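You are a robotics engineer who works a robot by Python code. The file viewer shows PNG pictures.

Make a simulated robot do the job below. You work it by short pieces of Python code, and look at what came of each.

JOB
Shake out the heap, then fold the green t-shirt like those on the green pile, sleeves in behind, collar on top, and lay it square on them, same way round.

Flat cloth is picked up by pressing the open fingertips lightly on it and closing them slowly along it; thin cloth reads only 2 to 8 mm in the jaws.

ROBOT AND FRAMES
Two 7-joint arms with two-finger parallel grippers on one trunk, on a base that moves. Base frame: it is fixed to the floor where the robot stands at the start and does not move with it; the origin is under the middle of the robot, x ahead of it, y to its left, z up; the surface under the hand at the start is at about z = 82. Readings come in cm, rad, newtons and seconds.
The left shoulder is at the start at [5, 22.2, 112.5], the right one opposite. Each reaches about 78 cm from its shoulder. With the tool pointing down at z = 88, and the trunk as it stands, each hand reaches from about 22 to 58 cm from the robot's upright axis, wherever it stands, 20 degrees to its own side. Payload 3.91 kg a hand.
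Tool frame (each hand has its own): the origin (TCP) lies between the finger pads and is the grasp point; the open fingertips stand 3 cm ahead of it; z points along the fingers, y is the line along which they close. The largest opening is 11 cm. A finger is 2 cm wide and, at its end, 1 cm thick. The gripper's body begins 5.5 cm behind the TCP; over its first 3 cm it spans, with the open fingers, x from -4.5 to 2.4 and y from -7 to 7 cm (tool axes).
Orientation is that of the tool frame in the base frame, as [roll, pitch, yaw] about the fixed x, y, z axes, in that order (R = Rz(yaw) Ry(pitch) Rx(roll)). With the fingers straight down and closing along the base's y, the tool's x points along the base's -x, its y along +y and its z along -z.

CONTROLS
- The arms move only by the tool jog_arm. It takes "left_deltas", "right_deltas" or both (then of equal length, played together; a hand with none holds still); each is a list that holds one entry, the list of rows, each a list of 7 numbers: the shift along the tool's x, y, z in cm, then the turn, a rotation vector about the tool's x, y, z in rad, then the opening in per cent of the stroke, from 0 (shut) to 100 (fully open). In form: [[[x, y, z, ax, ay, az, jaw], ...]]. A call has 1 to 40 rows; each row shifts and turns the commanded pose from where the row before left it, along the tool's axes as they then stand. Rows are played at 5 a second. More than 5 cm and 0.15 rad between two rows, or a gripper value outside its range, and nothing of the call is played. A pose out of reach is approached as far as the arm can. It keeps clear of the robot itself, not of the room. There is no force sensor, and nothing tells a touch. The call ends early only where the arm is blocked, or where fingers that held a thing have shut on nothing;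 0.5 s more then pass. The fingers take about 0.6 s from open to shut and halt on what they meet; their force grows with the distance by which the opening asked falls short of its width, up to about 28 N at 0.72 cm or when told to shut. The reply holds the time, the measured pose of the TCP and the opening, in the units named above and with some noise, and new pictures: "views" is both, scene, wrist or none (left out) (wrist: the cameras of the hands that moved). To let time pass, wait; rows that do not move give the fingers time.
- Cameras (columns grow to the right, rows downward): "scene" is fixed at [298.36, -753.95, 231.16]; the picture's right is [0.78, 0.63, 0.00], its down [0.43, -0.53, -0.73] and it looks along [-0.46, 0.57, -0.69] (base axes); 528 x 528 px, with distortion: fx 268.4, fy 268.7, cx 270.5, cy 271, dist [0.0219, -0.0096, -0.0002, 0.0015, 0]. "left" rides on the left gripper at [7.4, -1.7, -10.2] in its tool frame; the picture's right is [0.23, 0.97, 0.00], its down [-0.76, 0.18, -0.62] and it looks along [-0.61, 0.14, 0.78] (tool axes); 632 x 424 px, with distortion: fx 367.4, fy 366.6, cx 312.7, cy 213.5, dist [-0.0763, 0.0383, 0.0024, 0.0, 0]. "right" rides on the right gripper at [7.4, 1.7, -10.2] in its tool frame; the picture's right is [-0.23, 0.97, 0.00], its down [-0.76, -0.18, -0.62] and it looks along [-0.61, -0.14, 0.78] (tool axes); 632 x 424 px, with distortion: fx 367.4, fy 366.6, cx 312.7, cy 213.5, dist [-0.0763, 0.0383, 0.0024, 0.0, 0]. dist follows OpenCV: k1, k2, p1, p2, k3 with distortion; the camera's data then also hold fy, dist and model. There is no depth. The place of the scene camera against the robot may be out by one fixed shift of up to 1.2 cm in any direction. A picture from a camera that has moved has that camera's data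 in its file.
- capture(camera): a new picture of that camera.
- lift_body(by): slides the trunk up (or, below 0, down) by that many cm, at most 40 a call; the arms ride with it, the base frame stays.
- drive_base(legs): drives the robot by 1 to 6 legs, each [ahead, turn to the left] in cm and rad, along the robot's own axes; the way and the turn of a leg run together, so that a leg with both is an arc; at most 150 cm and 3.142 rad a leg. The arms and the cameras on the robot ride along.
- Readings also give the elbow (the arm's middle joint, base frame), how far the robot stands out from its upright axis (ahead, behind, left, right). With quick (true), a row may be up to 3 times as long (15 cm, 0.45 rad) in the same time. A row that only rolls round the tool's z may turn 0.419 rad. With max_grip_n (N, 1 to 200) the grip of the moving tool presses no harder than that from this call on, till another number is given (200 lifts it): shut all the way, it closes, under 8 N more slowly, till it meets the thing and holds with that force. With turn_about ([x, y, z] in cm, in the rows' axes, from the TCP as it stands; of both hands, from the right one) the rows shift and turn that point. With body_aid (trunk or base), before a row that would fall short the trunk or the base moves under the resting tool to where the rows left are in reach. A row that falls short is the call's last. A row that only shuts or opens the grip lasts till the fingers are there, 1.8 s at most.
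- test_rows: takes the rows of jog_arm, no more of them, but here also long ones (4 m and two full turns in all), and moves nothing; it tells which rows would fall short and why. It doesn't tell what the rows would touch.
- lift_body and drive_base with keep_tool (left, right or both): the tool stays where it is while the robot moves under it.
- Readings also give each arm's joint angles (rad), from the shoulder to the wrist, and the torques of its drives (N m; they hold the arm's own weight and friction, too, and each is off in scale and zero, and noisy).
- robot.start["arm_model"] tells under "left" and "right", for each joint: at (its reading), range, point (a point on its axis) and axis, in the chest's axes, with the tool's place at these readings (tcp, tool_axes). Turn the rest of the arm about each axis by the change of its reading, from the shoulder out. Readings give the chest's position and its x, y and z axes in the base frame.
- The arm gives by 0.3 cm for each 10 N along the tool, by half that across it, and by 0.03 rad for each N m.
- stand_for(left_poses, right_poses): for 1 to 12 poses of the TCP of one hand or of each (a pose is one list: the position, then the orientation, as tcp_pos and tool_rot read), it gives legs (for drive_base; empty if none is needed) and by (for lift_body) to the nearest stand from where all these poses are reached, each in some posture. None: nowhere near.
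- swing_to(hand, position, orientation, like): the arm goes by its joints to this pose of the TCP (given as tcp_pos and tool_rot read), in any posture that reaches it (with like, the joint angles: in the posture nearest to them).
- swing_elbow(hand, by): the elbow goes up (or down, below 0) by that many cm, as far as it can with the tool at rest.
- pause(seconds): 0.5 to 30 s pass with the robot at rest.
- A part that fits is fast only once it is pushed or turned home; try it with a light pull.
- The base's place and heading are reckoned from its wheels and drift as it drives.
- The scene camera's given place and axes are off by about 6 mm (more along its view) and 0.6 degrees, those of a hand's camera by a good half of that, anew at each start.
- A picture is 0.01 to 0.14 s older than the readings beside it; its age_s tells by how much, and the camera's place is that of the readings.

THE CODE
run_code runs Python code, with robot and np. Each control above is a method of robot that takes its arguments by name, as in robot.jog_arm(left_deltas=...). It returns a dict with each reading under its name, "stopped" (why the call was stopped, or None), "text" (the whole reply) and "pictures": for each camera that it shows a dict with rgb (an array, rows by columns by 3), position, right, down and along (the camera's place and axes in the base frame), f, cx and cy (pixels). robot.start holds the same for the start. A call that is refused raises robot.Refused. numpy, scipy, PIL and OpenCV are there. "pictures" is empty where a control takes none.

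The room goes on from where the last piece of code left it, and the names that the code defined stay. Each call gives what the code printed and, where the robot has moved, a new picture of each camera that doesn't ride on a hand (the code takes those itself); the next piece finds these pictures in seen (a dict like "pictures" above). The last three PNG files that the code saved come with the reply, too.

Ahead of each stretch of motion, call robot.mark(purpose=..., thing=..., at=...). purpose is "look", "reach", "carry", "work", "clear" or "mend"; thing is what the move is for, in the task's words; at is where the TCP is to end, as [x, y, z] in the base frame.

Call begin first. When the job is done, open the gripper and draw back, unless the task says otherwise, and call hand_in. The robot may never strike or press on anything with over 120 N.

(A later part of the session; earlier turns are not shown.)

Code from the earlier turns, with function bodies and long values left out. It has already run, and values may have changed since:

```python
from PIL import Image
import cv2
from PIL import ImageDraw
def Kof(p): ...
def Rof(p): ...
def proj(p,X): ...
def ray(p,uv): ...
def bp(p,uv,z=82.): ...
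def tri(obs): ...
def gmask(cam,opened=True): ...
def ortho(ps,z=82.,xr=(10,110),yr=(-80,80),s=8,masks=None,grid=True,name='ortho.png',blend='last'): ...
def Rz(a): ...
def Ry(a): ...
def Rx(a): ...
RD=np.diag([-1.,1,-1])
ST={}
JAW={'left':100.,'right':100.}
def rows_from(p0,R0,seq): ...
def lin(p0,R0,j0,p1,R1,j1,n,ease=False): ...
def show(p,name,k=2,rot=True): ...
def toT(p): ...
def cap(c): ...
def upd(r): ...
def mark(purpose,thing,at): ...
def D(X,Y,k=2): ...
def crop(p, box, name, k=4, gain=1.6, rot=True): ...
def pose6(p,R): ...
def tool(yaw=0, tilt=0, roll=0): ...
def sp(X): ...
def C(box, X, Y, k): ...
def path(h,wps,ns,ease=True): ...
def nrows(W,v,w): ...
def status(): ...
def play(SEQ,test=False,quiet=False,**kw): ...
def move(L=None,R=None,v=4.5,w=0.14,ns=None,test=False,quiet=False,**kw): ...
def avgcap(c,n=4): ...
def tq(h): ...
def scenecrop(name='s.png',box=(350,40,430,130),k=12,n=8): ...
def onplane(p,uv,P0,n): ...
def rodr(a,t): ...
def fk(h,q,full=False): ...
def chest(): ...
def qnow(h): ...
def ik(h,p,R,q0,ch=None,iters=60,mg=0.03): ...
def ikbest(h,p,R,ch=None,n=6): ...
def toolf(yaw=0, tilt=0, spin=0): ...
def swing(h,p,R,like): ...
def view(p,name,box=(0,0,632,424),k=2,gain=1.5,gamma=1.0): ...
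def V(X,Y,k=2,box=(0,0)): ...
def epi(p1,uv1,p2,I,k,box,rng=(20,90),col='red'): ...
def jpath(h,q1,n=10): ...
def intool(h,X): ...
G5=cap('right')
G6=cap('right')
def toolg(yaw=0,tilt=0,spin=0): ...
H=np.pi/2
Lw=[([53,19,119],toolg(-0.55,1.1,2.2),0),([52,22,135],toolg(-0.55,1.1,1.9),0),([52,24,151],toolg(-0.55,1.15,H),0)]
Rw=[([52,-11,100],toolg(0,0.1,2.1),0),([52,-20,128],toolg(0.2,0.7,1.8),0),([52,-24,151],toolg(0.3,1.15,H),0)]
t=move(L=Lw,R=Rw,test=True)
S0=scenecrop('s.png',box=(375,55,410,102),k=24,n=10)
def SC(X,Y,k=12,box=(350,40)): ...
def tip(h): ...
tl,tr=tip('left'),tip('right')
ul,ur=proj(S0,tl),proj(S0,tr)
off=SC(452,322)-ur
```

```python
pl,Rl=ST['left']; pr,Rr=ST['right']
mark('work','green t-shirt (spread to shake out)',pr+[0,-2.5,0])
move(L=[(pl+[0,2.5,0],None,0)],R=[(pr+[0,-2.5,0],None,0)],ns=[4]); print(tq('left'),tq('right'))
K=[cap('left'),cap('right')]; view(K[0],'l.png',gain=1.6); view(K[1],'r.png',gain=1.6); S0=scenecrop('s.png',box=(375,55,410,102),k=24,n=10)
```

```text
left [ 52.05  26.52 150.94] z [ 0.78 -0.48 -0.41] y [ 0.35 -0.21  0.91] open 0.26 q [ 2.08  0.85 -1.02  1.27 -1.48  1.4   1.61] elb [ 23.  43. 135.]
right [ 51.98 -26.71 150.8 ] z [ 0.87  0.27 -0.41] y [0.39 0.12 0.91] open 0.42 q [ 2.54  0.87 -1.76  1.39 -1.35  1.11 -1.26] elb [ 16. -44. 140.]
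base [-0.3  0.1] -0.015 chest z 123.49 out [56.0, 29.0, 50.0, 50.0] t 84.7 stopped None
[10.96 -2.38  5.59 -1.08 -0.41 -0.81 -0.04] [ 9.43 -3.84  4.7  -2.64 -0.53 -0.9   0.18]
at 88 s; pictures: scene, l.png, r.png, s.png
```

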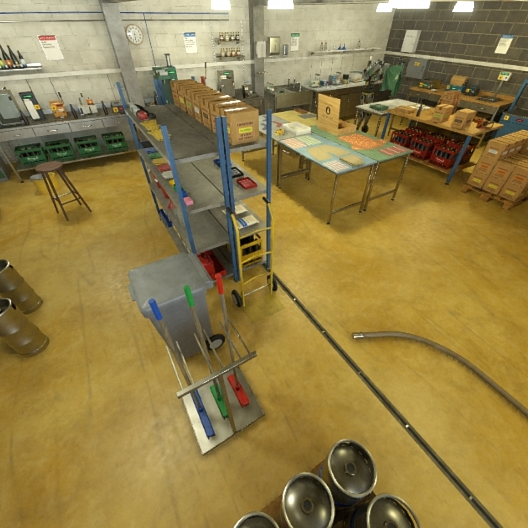

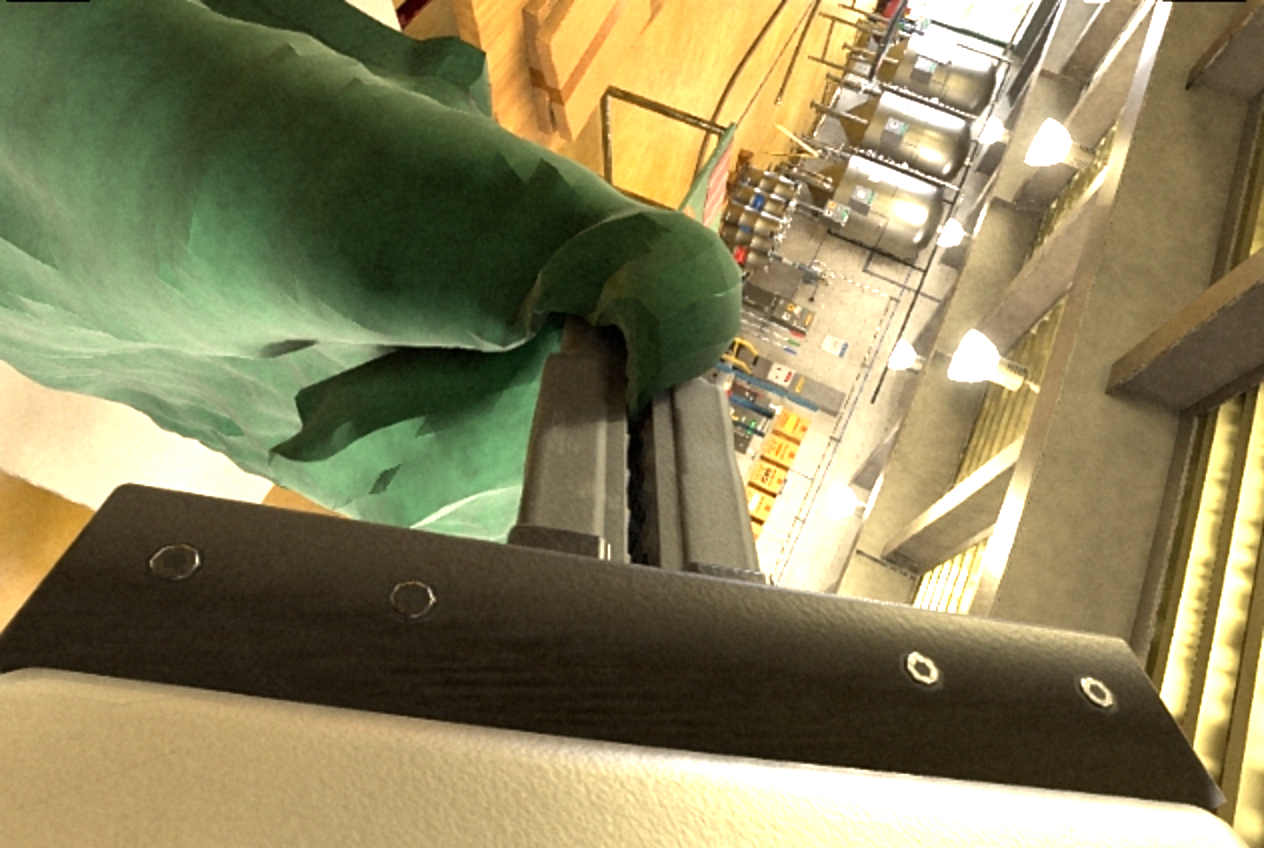

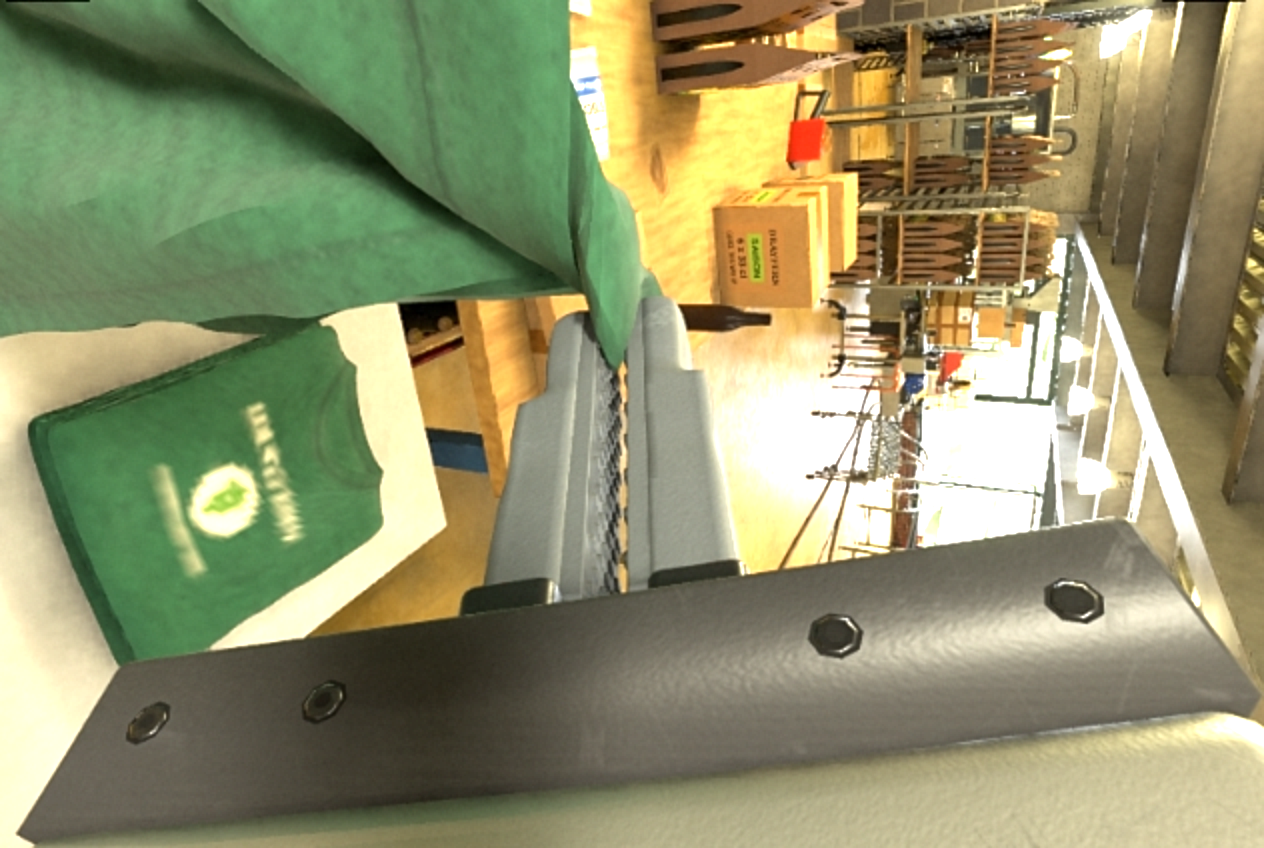

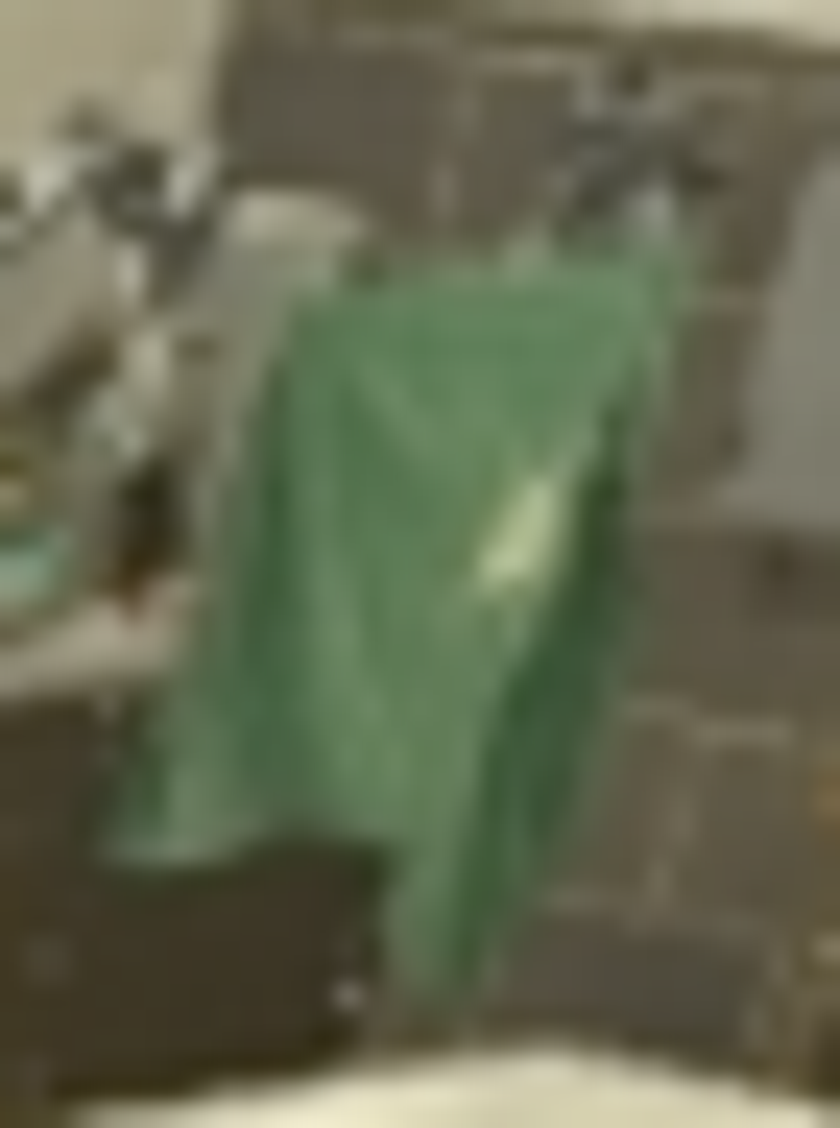

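```python
def both(offs,base=None):
    # offs: list of (du,dv,dz,spread) offsets from the present poses
    b=base or {h:ST[h] for h in('left','right')}
    return {h:[(b[h][0]+np.array([o[0],o[1]+s*o[3]/2,o[2]]),b[h][1],JAW[h]) for o in offs] for h,s in(('left',1),('right',-1))}
up=(-5,0,7,-1);dn=(2,0,-5,-1)
offs=[(-2.5,0,3.5,-1),up,dn,dn,up,up,dn,dn,up,up,dn,dn,(1,0,-2.5,-1),(0,0,0,-0.6)]
SEQ=both(offs)
t=play(SEQ,test=True)
if 'every row' in t:
    mark('work','green t-shirt (shake out)',SEQ['right'][-1][0])
    play(SEQ,quick=True)
    upd(robot.pause(seconds=1.5))
    K=[cap('left'),cap('right')]; view(K[0],'l.png',gain=1.6); view(K[1],'r.png',gain=1.6); S0=scenecrop('s.png',box=(375,55,410,102),k=24,n=6)
```

```text
14 rows: every row is in reach
left [ 52.    26.23 150.95] z [ 0.78 -0.48 -0.41] y [ 0.35 -0.21  0.91] open 0.26 q [ 2.09  0.85 -1.04  1.28 -1.48  1.39  1.62] elb [ 23.  43. 135.]
right [ 51.88 -26.36 150.83] z [ 0.87  0.27 -0.41] y [0.39 0.12 0.91] open 0.42 q [ 2.53  0.87 -1.74  1.39 -1.36  1.12 -1.25] elb [ 17. -44. 140.]
base [-0.3  0.1] -0.015 chest z 123.43 out [56.0, 29.0, 50.0, 50.0] t 91.0 stopped None
at 94 s; pictures: scene, l.png, r.png, s.png
```

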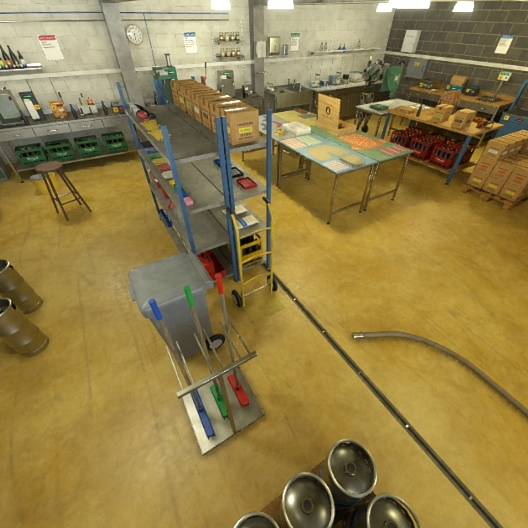

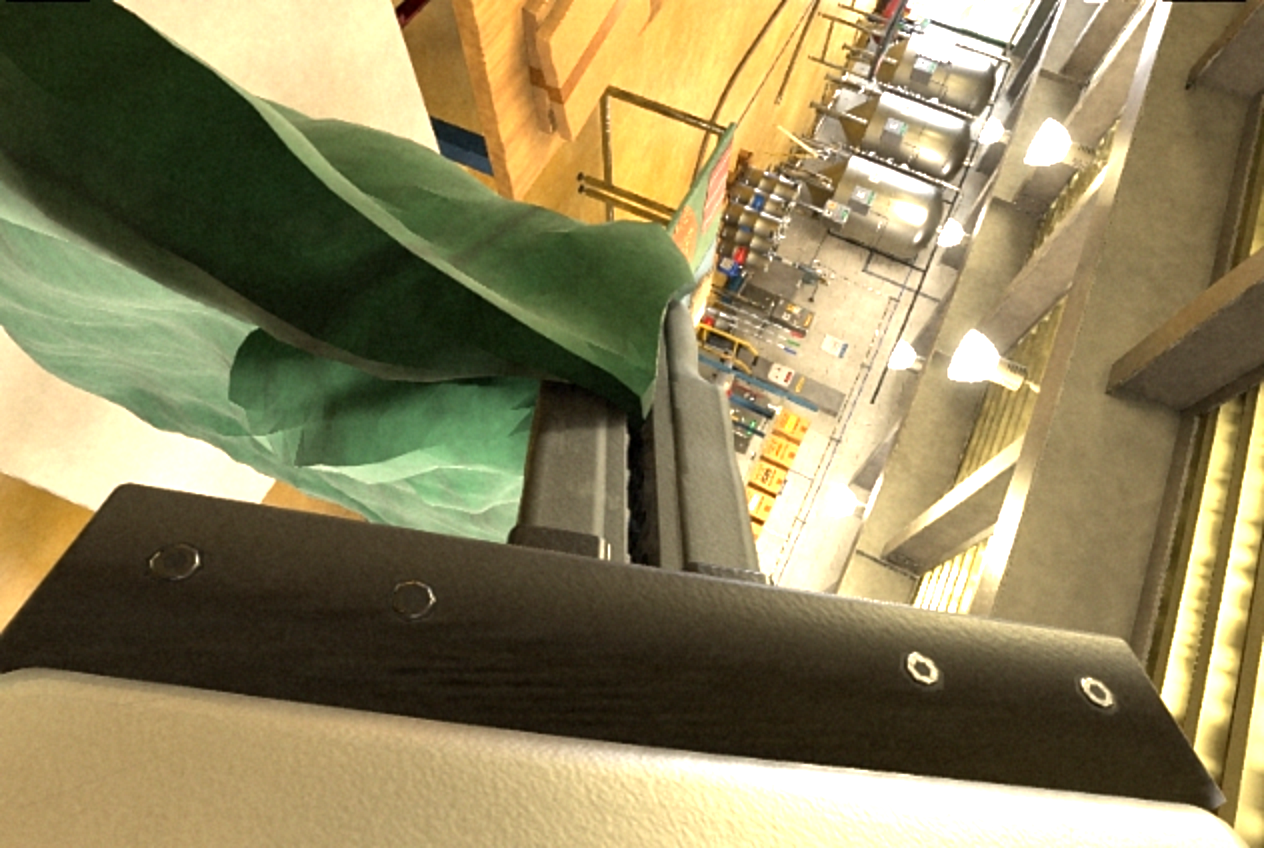

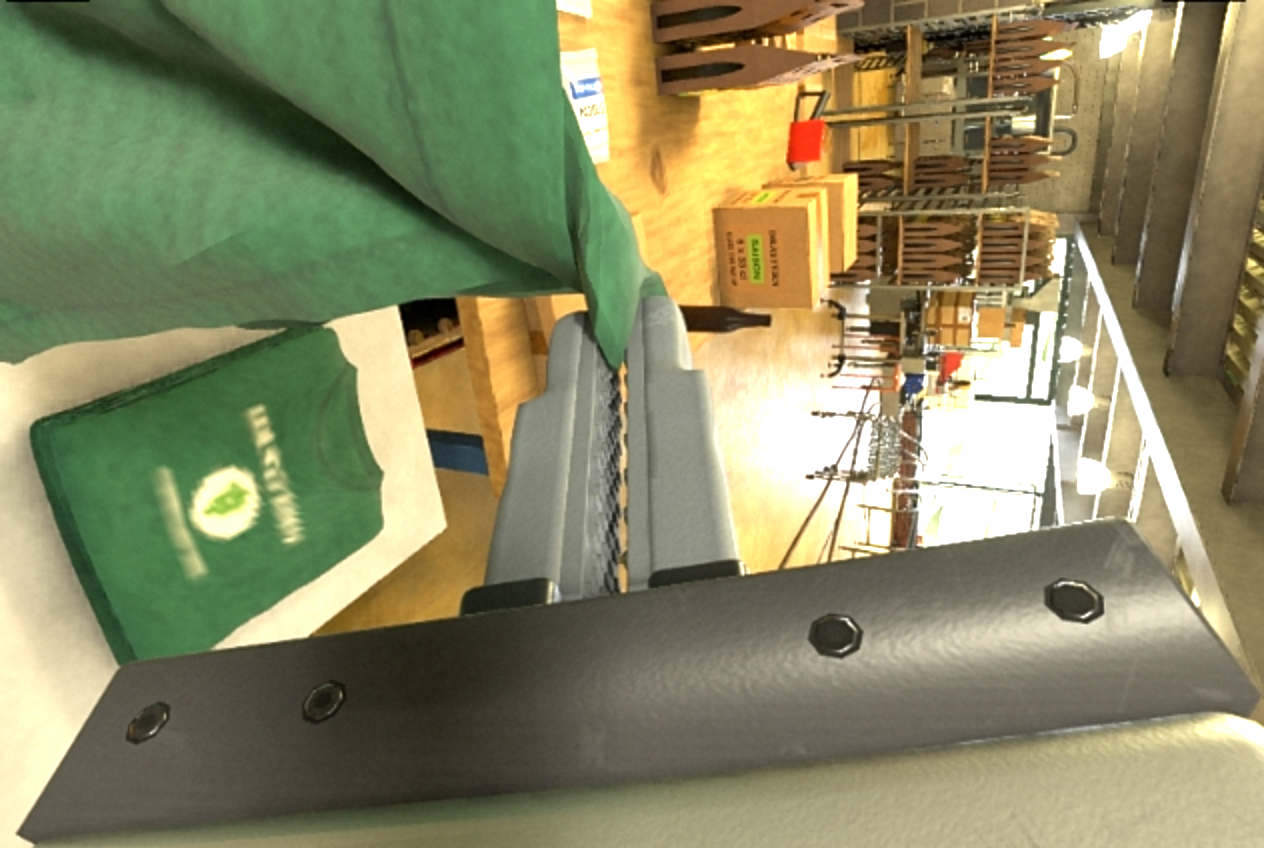

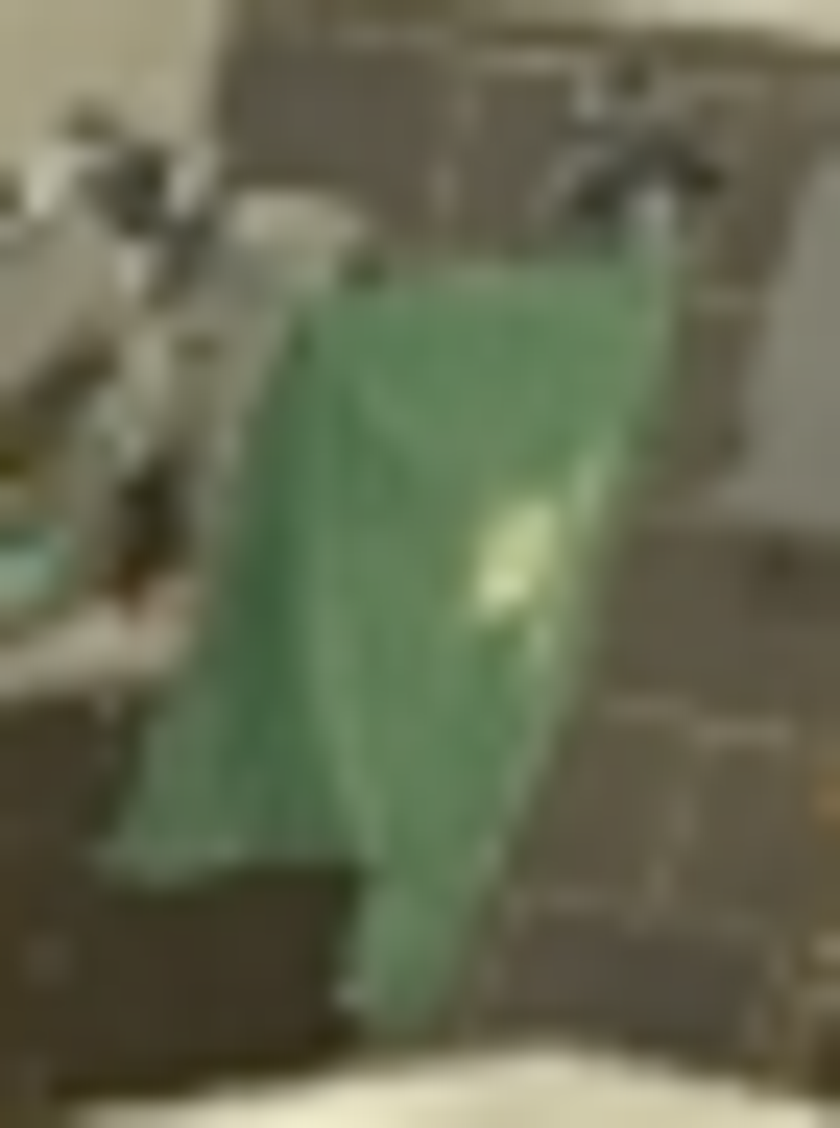

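```python
def at_tip(t,R): return np.asarray(t,float)-R[:,2]*3
RL1=toolg(-0.55,0.75,H); RR1=toolg(0.3,0.75,H)
HS=25.2
Lw=[(at_tip([44,HS+1,148],toolg(-0.55,1.0,H)),toolg(-0.55,1.0,H),0),(at_tip([36,HS+1,140],RL1),RL1,0)]
Rw=[(at_tip([44,-HS+1,148],toolg(0.3,1.0,H)),toolg(0.3,1.0,H),0),(at_tip([36,-HS+1,140],RR1),RR1,0)]
t=move(L=Lw,R=Rw,v=3,test=True)
if 'every row' in t:
    mark('work','green t-shirt (lay it flat, face down)',Rw[-1][0])
    move(L=Lw,R=Rw,v=3)
    upd(robot.lift_body(by=-16)); status()
    K=[cap('left'),cap('right')]; view(K[0],'l.png',gain=1.6); view(K[1],'r.png',gain=1.6); S0=scenecrop('s.png',n=3)
```

```text
8 rows: every row is in reach
left [ 34.17  27.33 142.22] z [ 0.58 -0.36 -0.73] y [ 0.62 -0.38  0.68] open 0.26 q [ 2.17  1.16 -0.98  1.82 -1.18  1.83  1.96] elb [ 16.  49. 132.]
right [ 34.06 -24.87 142.23] z [ 0.66  0.2  -0.73] y [0.7  0.21 0.69] open 0.41 q [ 2.67  1.1  -1.58  1.91 -1.16  1.66 -0.94] elb [ 11. -48. 137.]
base [-0.3  0.1] -0.015 chest z 123.5 out [38.0, 29.0, 56.0, 54.0] t 96.2 stopped None
left [ 34.22  27.34 126.28] z [ 0.58 -0.36 -0.73] y [ 0.62 -0.38  0.69] open 0.26 q [ 2.19  1.16 -1.01  1.82 -1.17  1.83  1.95] elb [ 16.  49. 116.]
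right [ 34.12 -24.83 126.28] z [ 0.66  0.2  -0.73] y [0.7  0.21 0.69] open 0.41 q [ 2.69  1.09 -1.6   1.9  -1.16  1.65 -0.94] elb [ 11. -48. 121.]
base [-0.3  0.1] -0.015 chest z 107.42 out [38.0, 29.0, 56.0, 54.0] t 99.0 stopped None
at 101 s; pictures: scene, l.png, r.png, s.png
```

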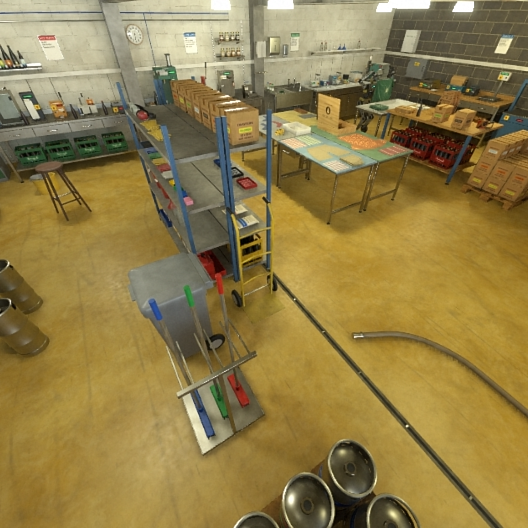

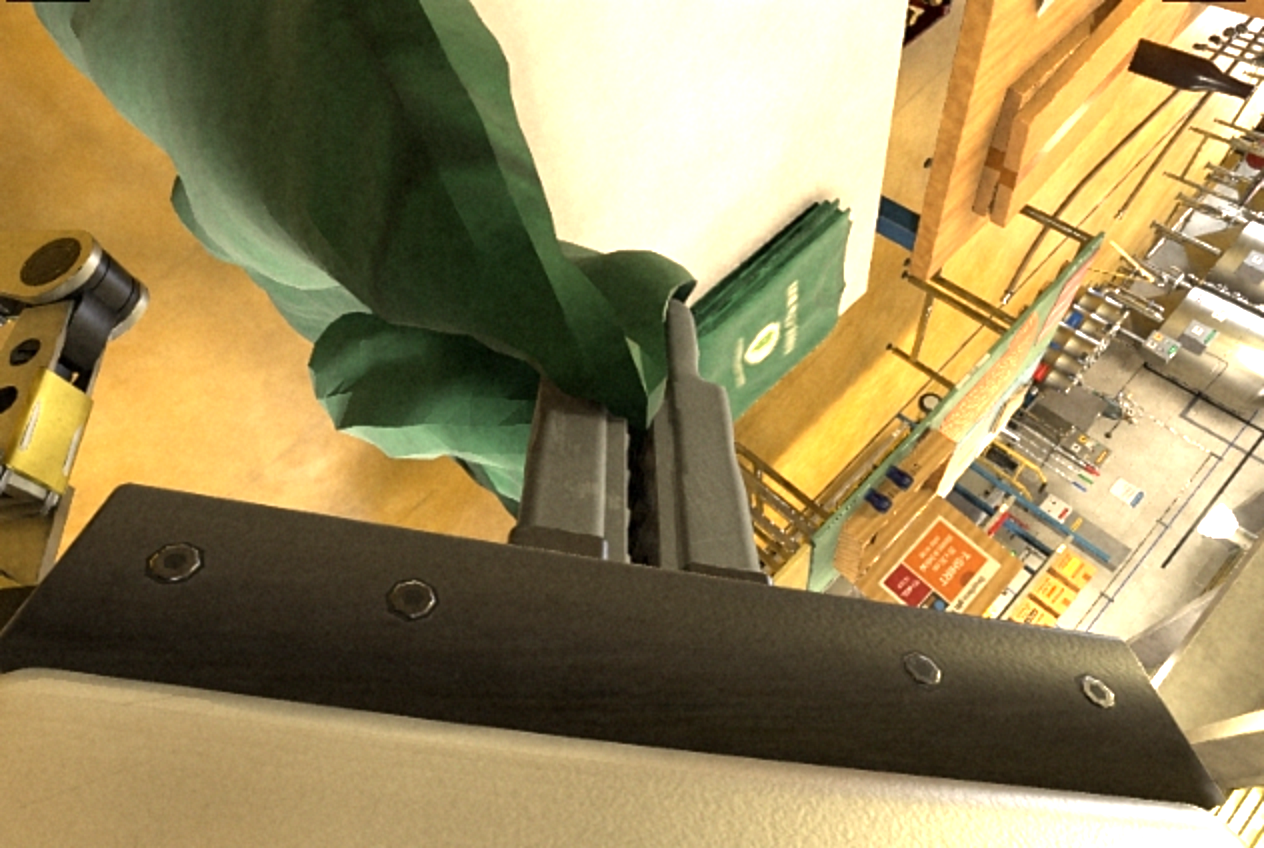

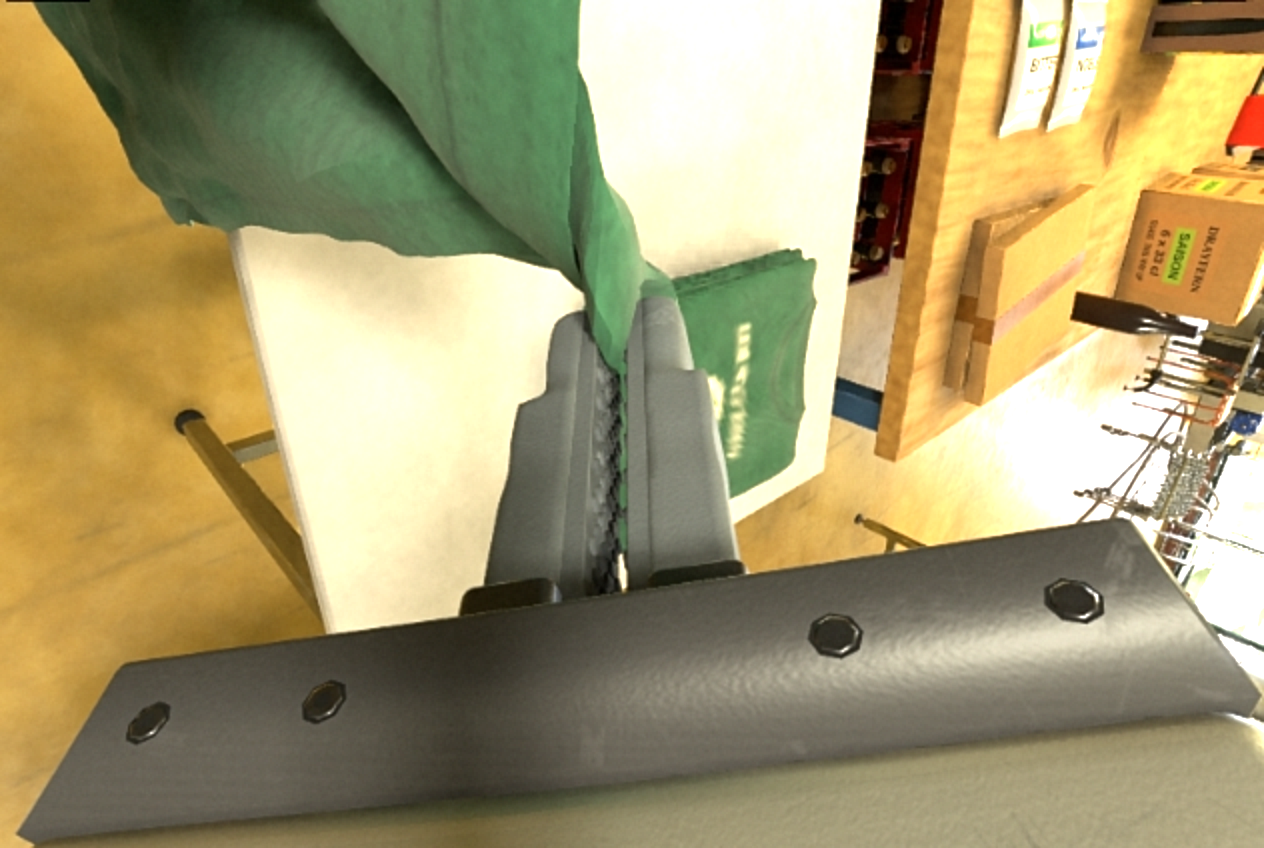

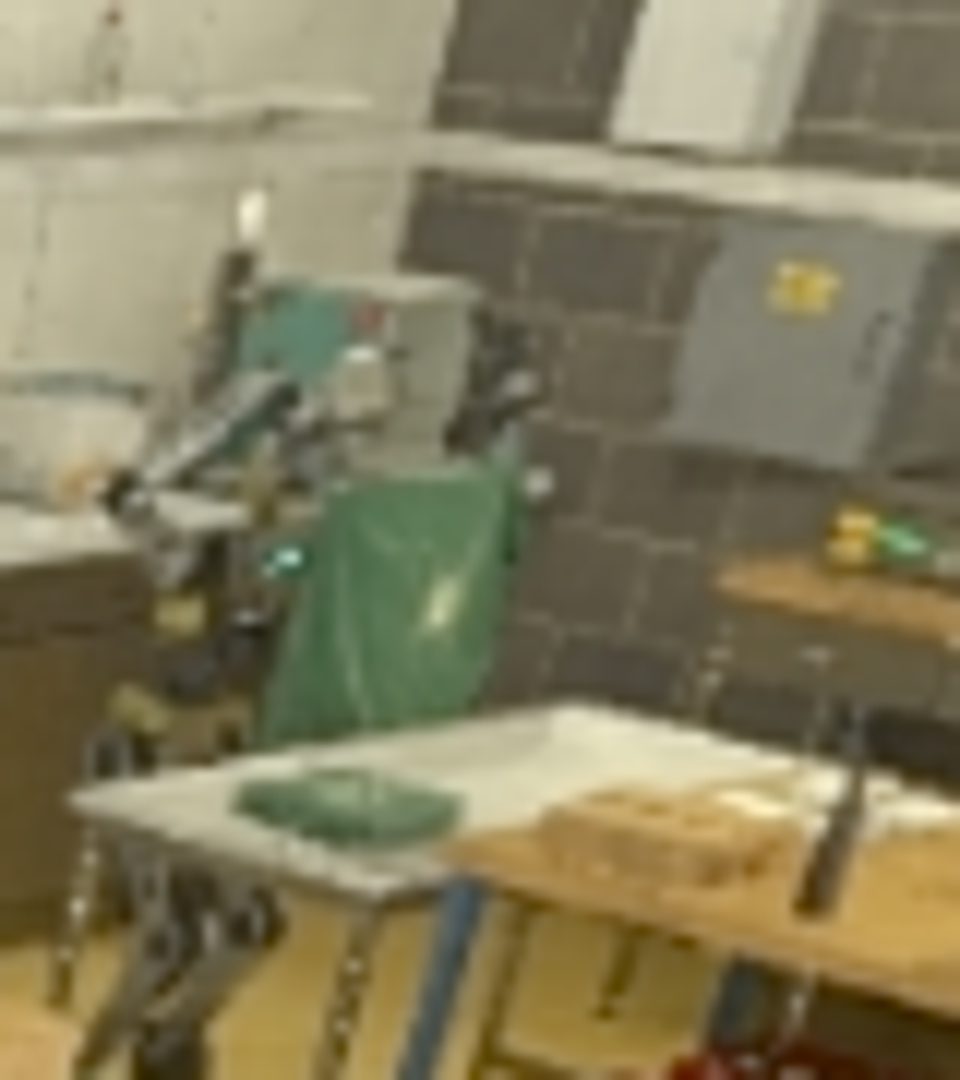

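```python
def pair(pts,RLs,RRs,vc=1.0,hs=HS):
    L=[(at_tip([u,vc+hs,z],a),a,0) for (u,z),a in zip(pts,RLs)]
    R=[(at_tip([u,vc-hs,z],b),b,0) for (u,z),b in zip(pts,RRs)]
    return L,R
Lw,Rw=pair([(47,116),(58,105),(67,96)],[RL1]*3,[RR1]*3)
t=move(L=Lw,R=Rw,v=3,test=True)
if 'every row' in t:
    mark('work','green t-shirt (lay it flat, face down)',Rw[-1][0]+[19,0,0])
    move(L=Lw,R=Rw,v=3,quiet=True)
    r=upd(robot.drive_base(legs=[[19,0.015]])); status()
    K=[cap('left'),cap('right')]; view(K[0],'l.png',gain=1.6); view(K[1],'r.png',gain=1.6); S0=scenecrop('s.png',n=3)
```

```text
16 rows: every row is in reach
left [82.77 28.36 98.04] z [ 0.59 -0.34 -0.73] y [ 0.63 -0.37  0.68] open 0.26 q [ 1.51  0.83 -1.31  1.21 -1.55  1.02  1.37] elb [ 44.  43. 107.]
right [ 83.25 -23.7   97.86] z [ 0.65  0.22 -0.73] y [0.69 0.23 0.68] open 0.41 q [ 1.85  0.76 -1.89  1.34 -1.57  0.78 -1.24] elb [ 45. -41. 113.]
base [18.3 -0.2] 0.006 chest z 107.55 out [68.0, 29.0, 49.0, 48.0] t 106.2 stopped None
at 107 s; pictures: scene, l.png, r.png, s.png
```

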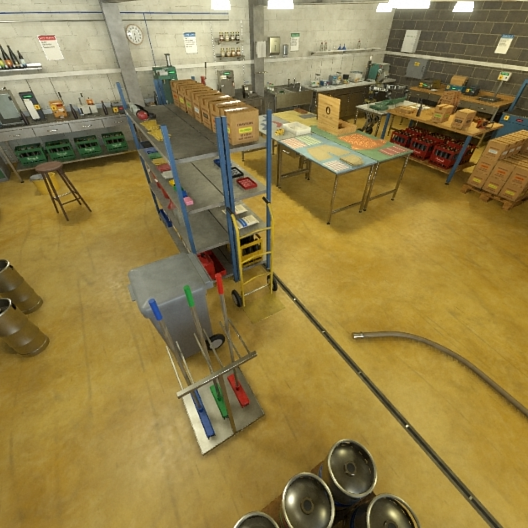

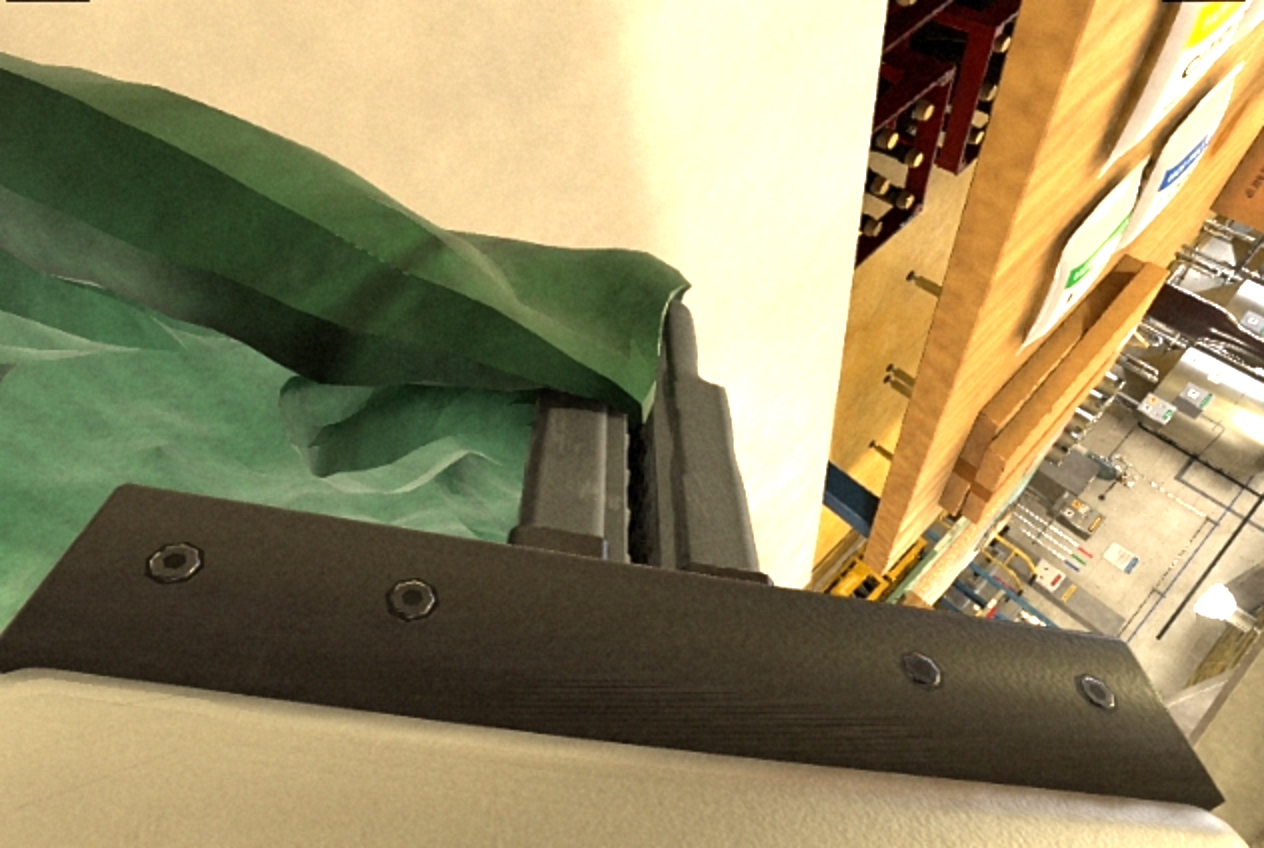

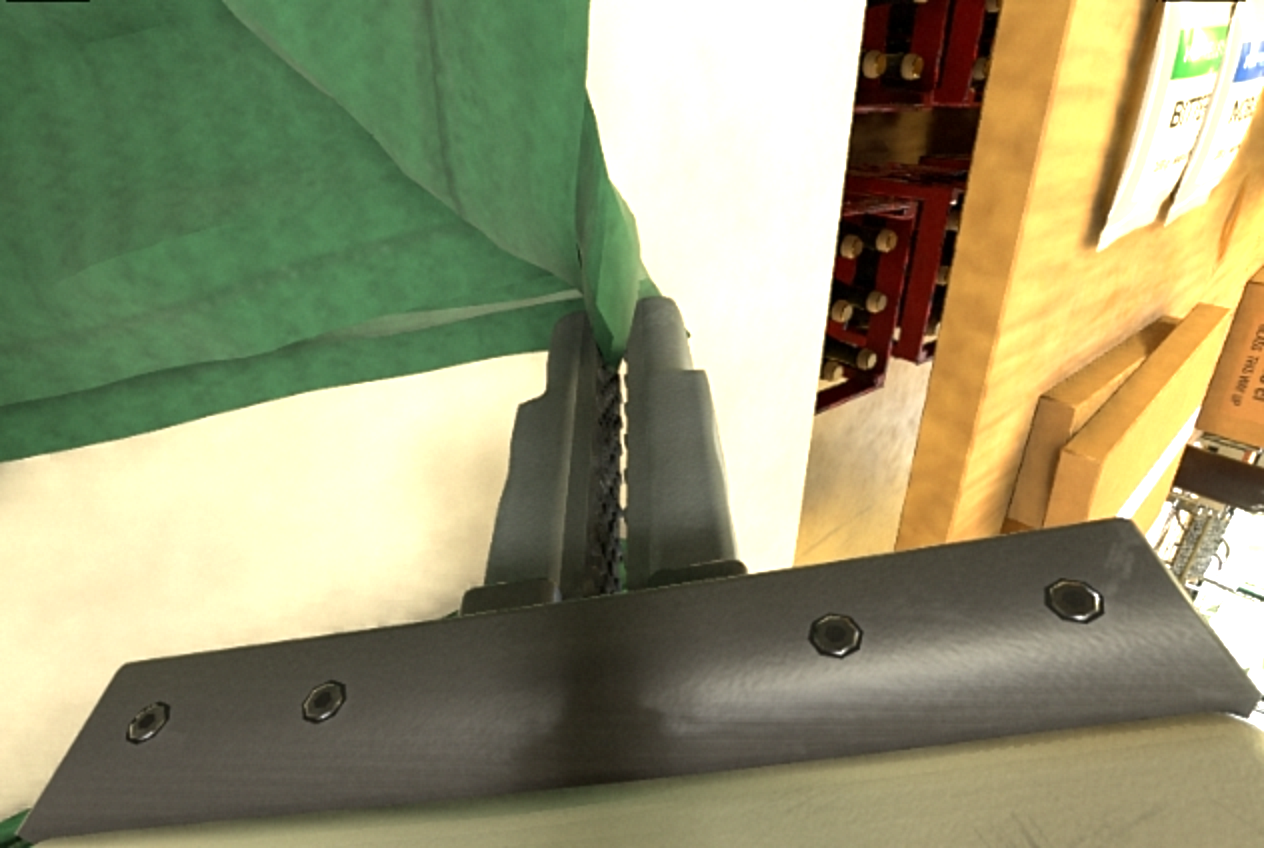

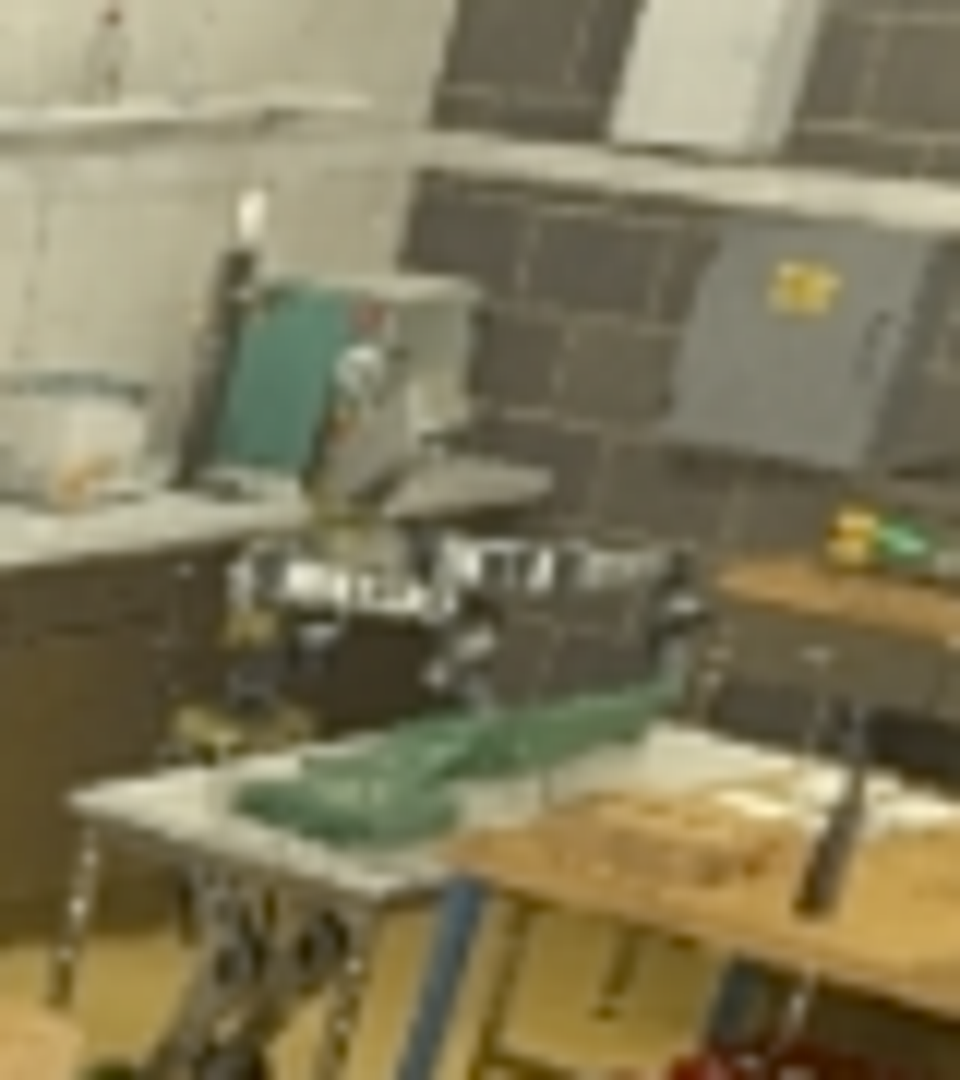

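```python
upd(robot.pause(seconds=0.5)) if False else None
status()
CAMT={'left':dict(position=np.array([7.4,-1.7,-10.2]),right=np.array([0.2244,0.9745,0]),down=np.array([-0.7627,0.1756,-0.6225]),along=np.array([-0.6066,0.1397,0.7826])),
      'right':dict(position=np.array([7.4,1.7,-10.2]),right=np.array([-0.2244,0.9745,0]),down=np.array([-0.7627,-0.1756,-0.6225]),along=np.array([-0.6066,-0.1397,0.7826]))}
def gmask2(cam,w):
    m=np.ones((424,632),np.uint8); c=dict(CAMT[cam],f=367.4,fy=366.6,cx=312.7,cy=213.5,dist=np.array([-0.0763,0.0383,0.0024,0,0]))
    body={'left':[(0,300),(58,240),(563,314),(618,400),(632,405),(632,424),(0,424)],'right':[(0,400),(60,328),(568,256),(632,340),(632,424),(0,424)]}[cam]
    cv2.fillPoly(m,[np.array(body,np.int32)],0)
    for s in(-1,1):
        for z0,z1,t0,t1,x0 in((1.0,3.05,1.2,1.05,1.15),(-3.2,1.1,2.2,1.7,1.3),(-5.5,-3.0,2.6,2.6,1.6)):
            pts=[[x,s*(w/2+t),z] for x in(-x0,x0) for z,tt in((z0,t0),(z1,t1)) for t in(-0.1,tt)]
            uv=proj(c,np.array(pts)); uv=uv[uv[:,0]>-5000]
            if len(uv)>2: cv2.fillConvexPoly(m,cv2.convexHull(uv.astype(np.int32)),0)
    m[:3]=0
    return cv2.erode(m,np.ones((7,7),np.uint8))
def shot(c,n=3):
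    p=avgcap(c,n); p['mask']=gmask2(c,ST['r'][c+'_opening']); return p
def top(ps,z=82.6,xr=(30,105),yr=(-45,50),s=13,name='ortho.png',gain=1.7,step=5,pts=None):
    ps=[dict(p) for p in ps]
    raw=ortho(ps,z,xr,yr,s,masks=[p['mask'] for p in ps],grid=False,name=None)
    I=Image.fromarray(np.clip(raw*float(gain),0,255).astype(np.uint8)); d=ImageDraw.Draw(I,'RGBA')
    for x in range(int(np.ceil(xr[0]/step)*step),int(xr[1])+1,step):
        Y=(xr[1]-x)*s; d.line([(0,Y),(I.width,Y)],fill=(255,0,0,80 if x%10==0 else 30)); d.text((2,Y-11),f'u{x}',fill=(255,0,0,255))
    for y in range(int(np.ceil(yr[0]/step)*step),int(yr[1])+1,step):
        X=(yr[1]-y)*s; d.line([(X,0),(X,I.height)],fill=(255,0,0,80 if y%10==0 else 30)); d.text((X+2,2),f'v{y}',fill=(255,0,0,255))
    for q in (pts or []):
        X=(yr[1]-q[1])*s;Y=(xr[1]-q[0])*s; d.ellipse([X-3,Y-3,X+3,Y+3],fill=(0,0,255,255))
    I.save(name); return raw
RL2=toolg(-0.45,0.6,H); RR2=toolg(0.2,0.6,H)
Lw,Rw=pair([(88.5,90),(91,84.6)],[toolg(-0.5,0.68,H),RL2],[toolg(0.25,0.68,H),RR2],vc=2.1,hs=25.3)
t=move(L=Lw,R=Rw,v=2.5,test=True)
if 'every row' in t:
    mark('work','green t-shirt (lay it flat, face down)',Rw[-1][0])
    move(L=Lw,R=Rw,v=2.5,quiet=True)
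    mark('clear','green t-shirt',Rw[-1][0]+[-3,0,12])
    move(L=[(None,None,25)],R=[(None,None,25)],ns=[2],quiet=True)
    pl,pr=ST['left'][0],ST['right'][0]
    Lw=[(pl+[-2,1,7],None,35),([72,34,108],toolg(-0.2,0.5,H),40),([54,38,122],toolg(0,0.38,H),40)]
    Rw=[(pr+[-2,-1,7],None,35),([72,-18,108],toolg(0.1,0.5,H),40),([54,-8,122],toolg(0,0.38,H),40)]
    t=move(L=Lw,R=Rw,test=True)
    if 'every row' in t:
        mark('look','green t-shirt (how it lies)',Rw[-1][0])
        move(L=Lw,R=Rw)
        M=[shot('right'),shot('left')]; view(M[1],'l.png',gain=1.5); view(M[0],'r.png',gain=1.5); top(M)
```

```text
left [82.77 28.36 98.04] z [ 0.59 -0.34 -0.73] y [ 0.63 -0.37  0.68] open 0.26 q [ 1.51  0.83 -1.31  1.21 -1.55  1.02  1.37] elb [ 44.  43. 107.]
right [ 83.25 -23.7   97.86] z [ 0.65  0.22 -0.73] y [0.69 0.23 0.68] open 0.41 q [ 1.85  0.76 -1.89  1.34 -1.57  0.78 -1.24] elb [ 45. -41. 113.]
base [18.3 -0.2] 0.006 chest z 107.55 out [68.0, 29.0, 49.0, 48.0] t 106.2 stopped None
6 rows: every row is in reach
13 rows: every row is in reach
left [ 54.09  38.22 122.02] z [ 0.37 -0.   -0.93] y [ 0.93 -0.    0.37] open 4.46 q [ 2.62  1.17 -1.73  1.62 -1.27  2.01  2.06] elb [ 30.  49. 119.]
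right [ 53.91  -8.13 122.14] z [ 0.37 -0.   -0.93] y [0.93 0.   0.37] open 4.51 q [ 2.58  0.47 -1.66  1.66 -1.    1.72 -0.37] elb [ 38. -34. 131.]
base [18.1  0. ] 0.002 chest z 107.46 out [40.0, 29.0, 55.0, 40.0] t 117.6 stopped None
at 118 s; pictures: scene, l.png, r.png, ortho.png
```

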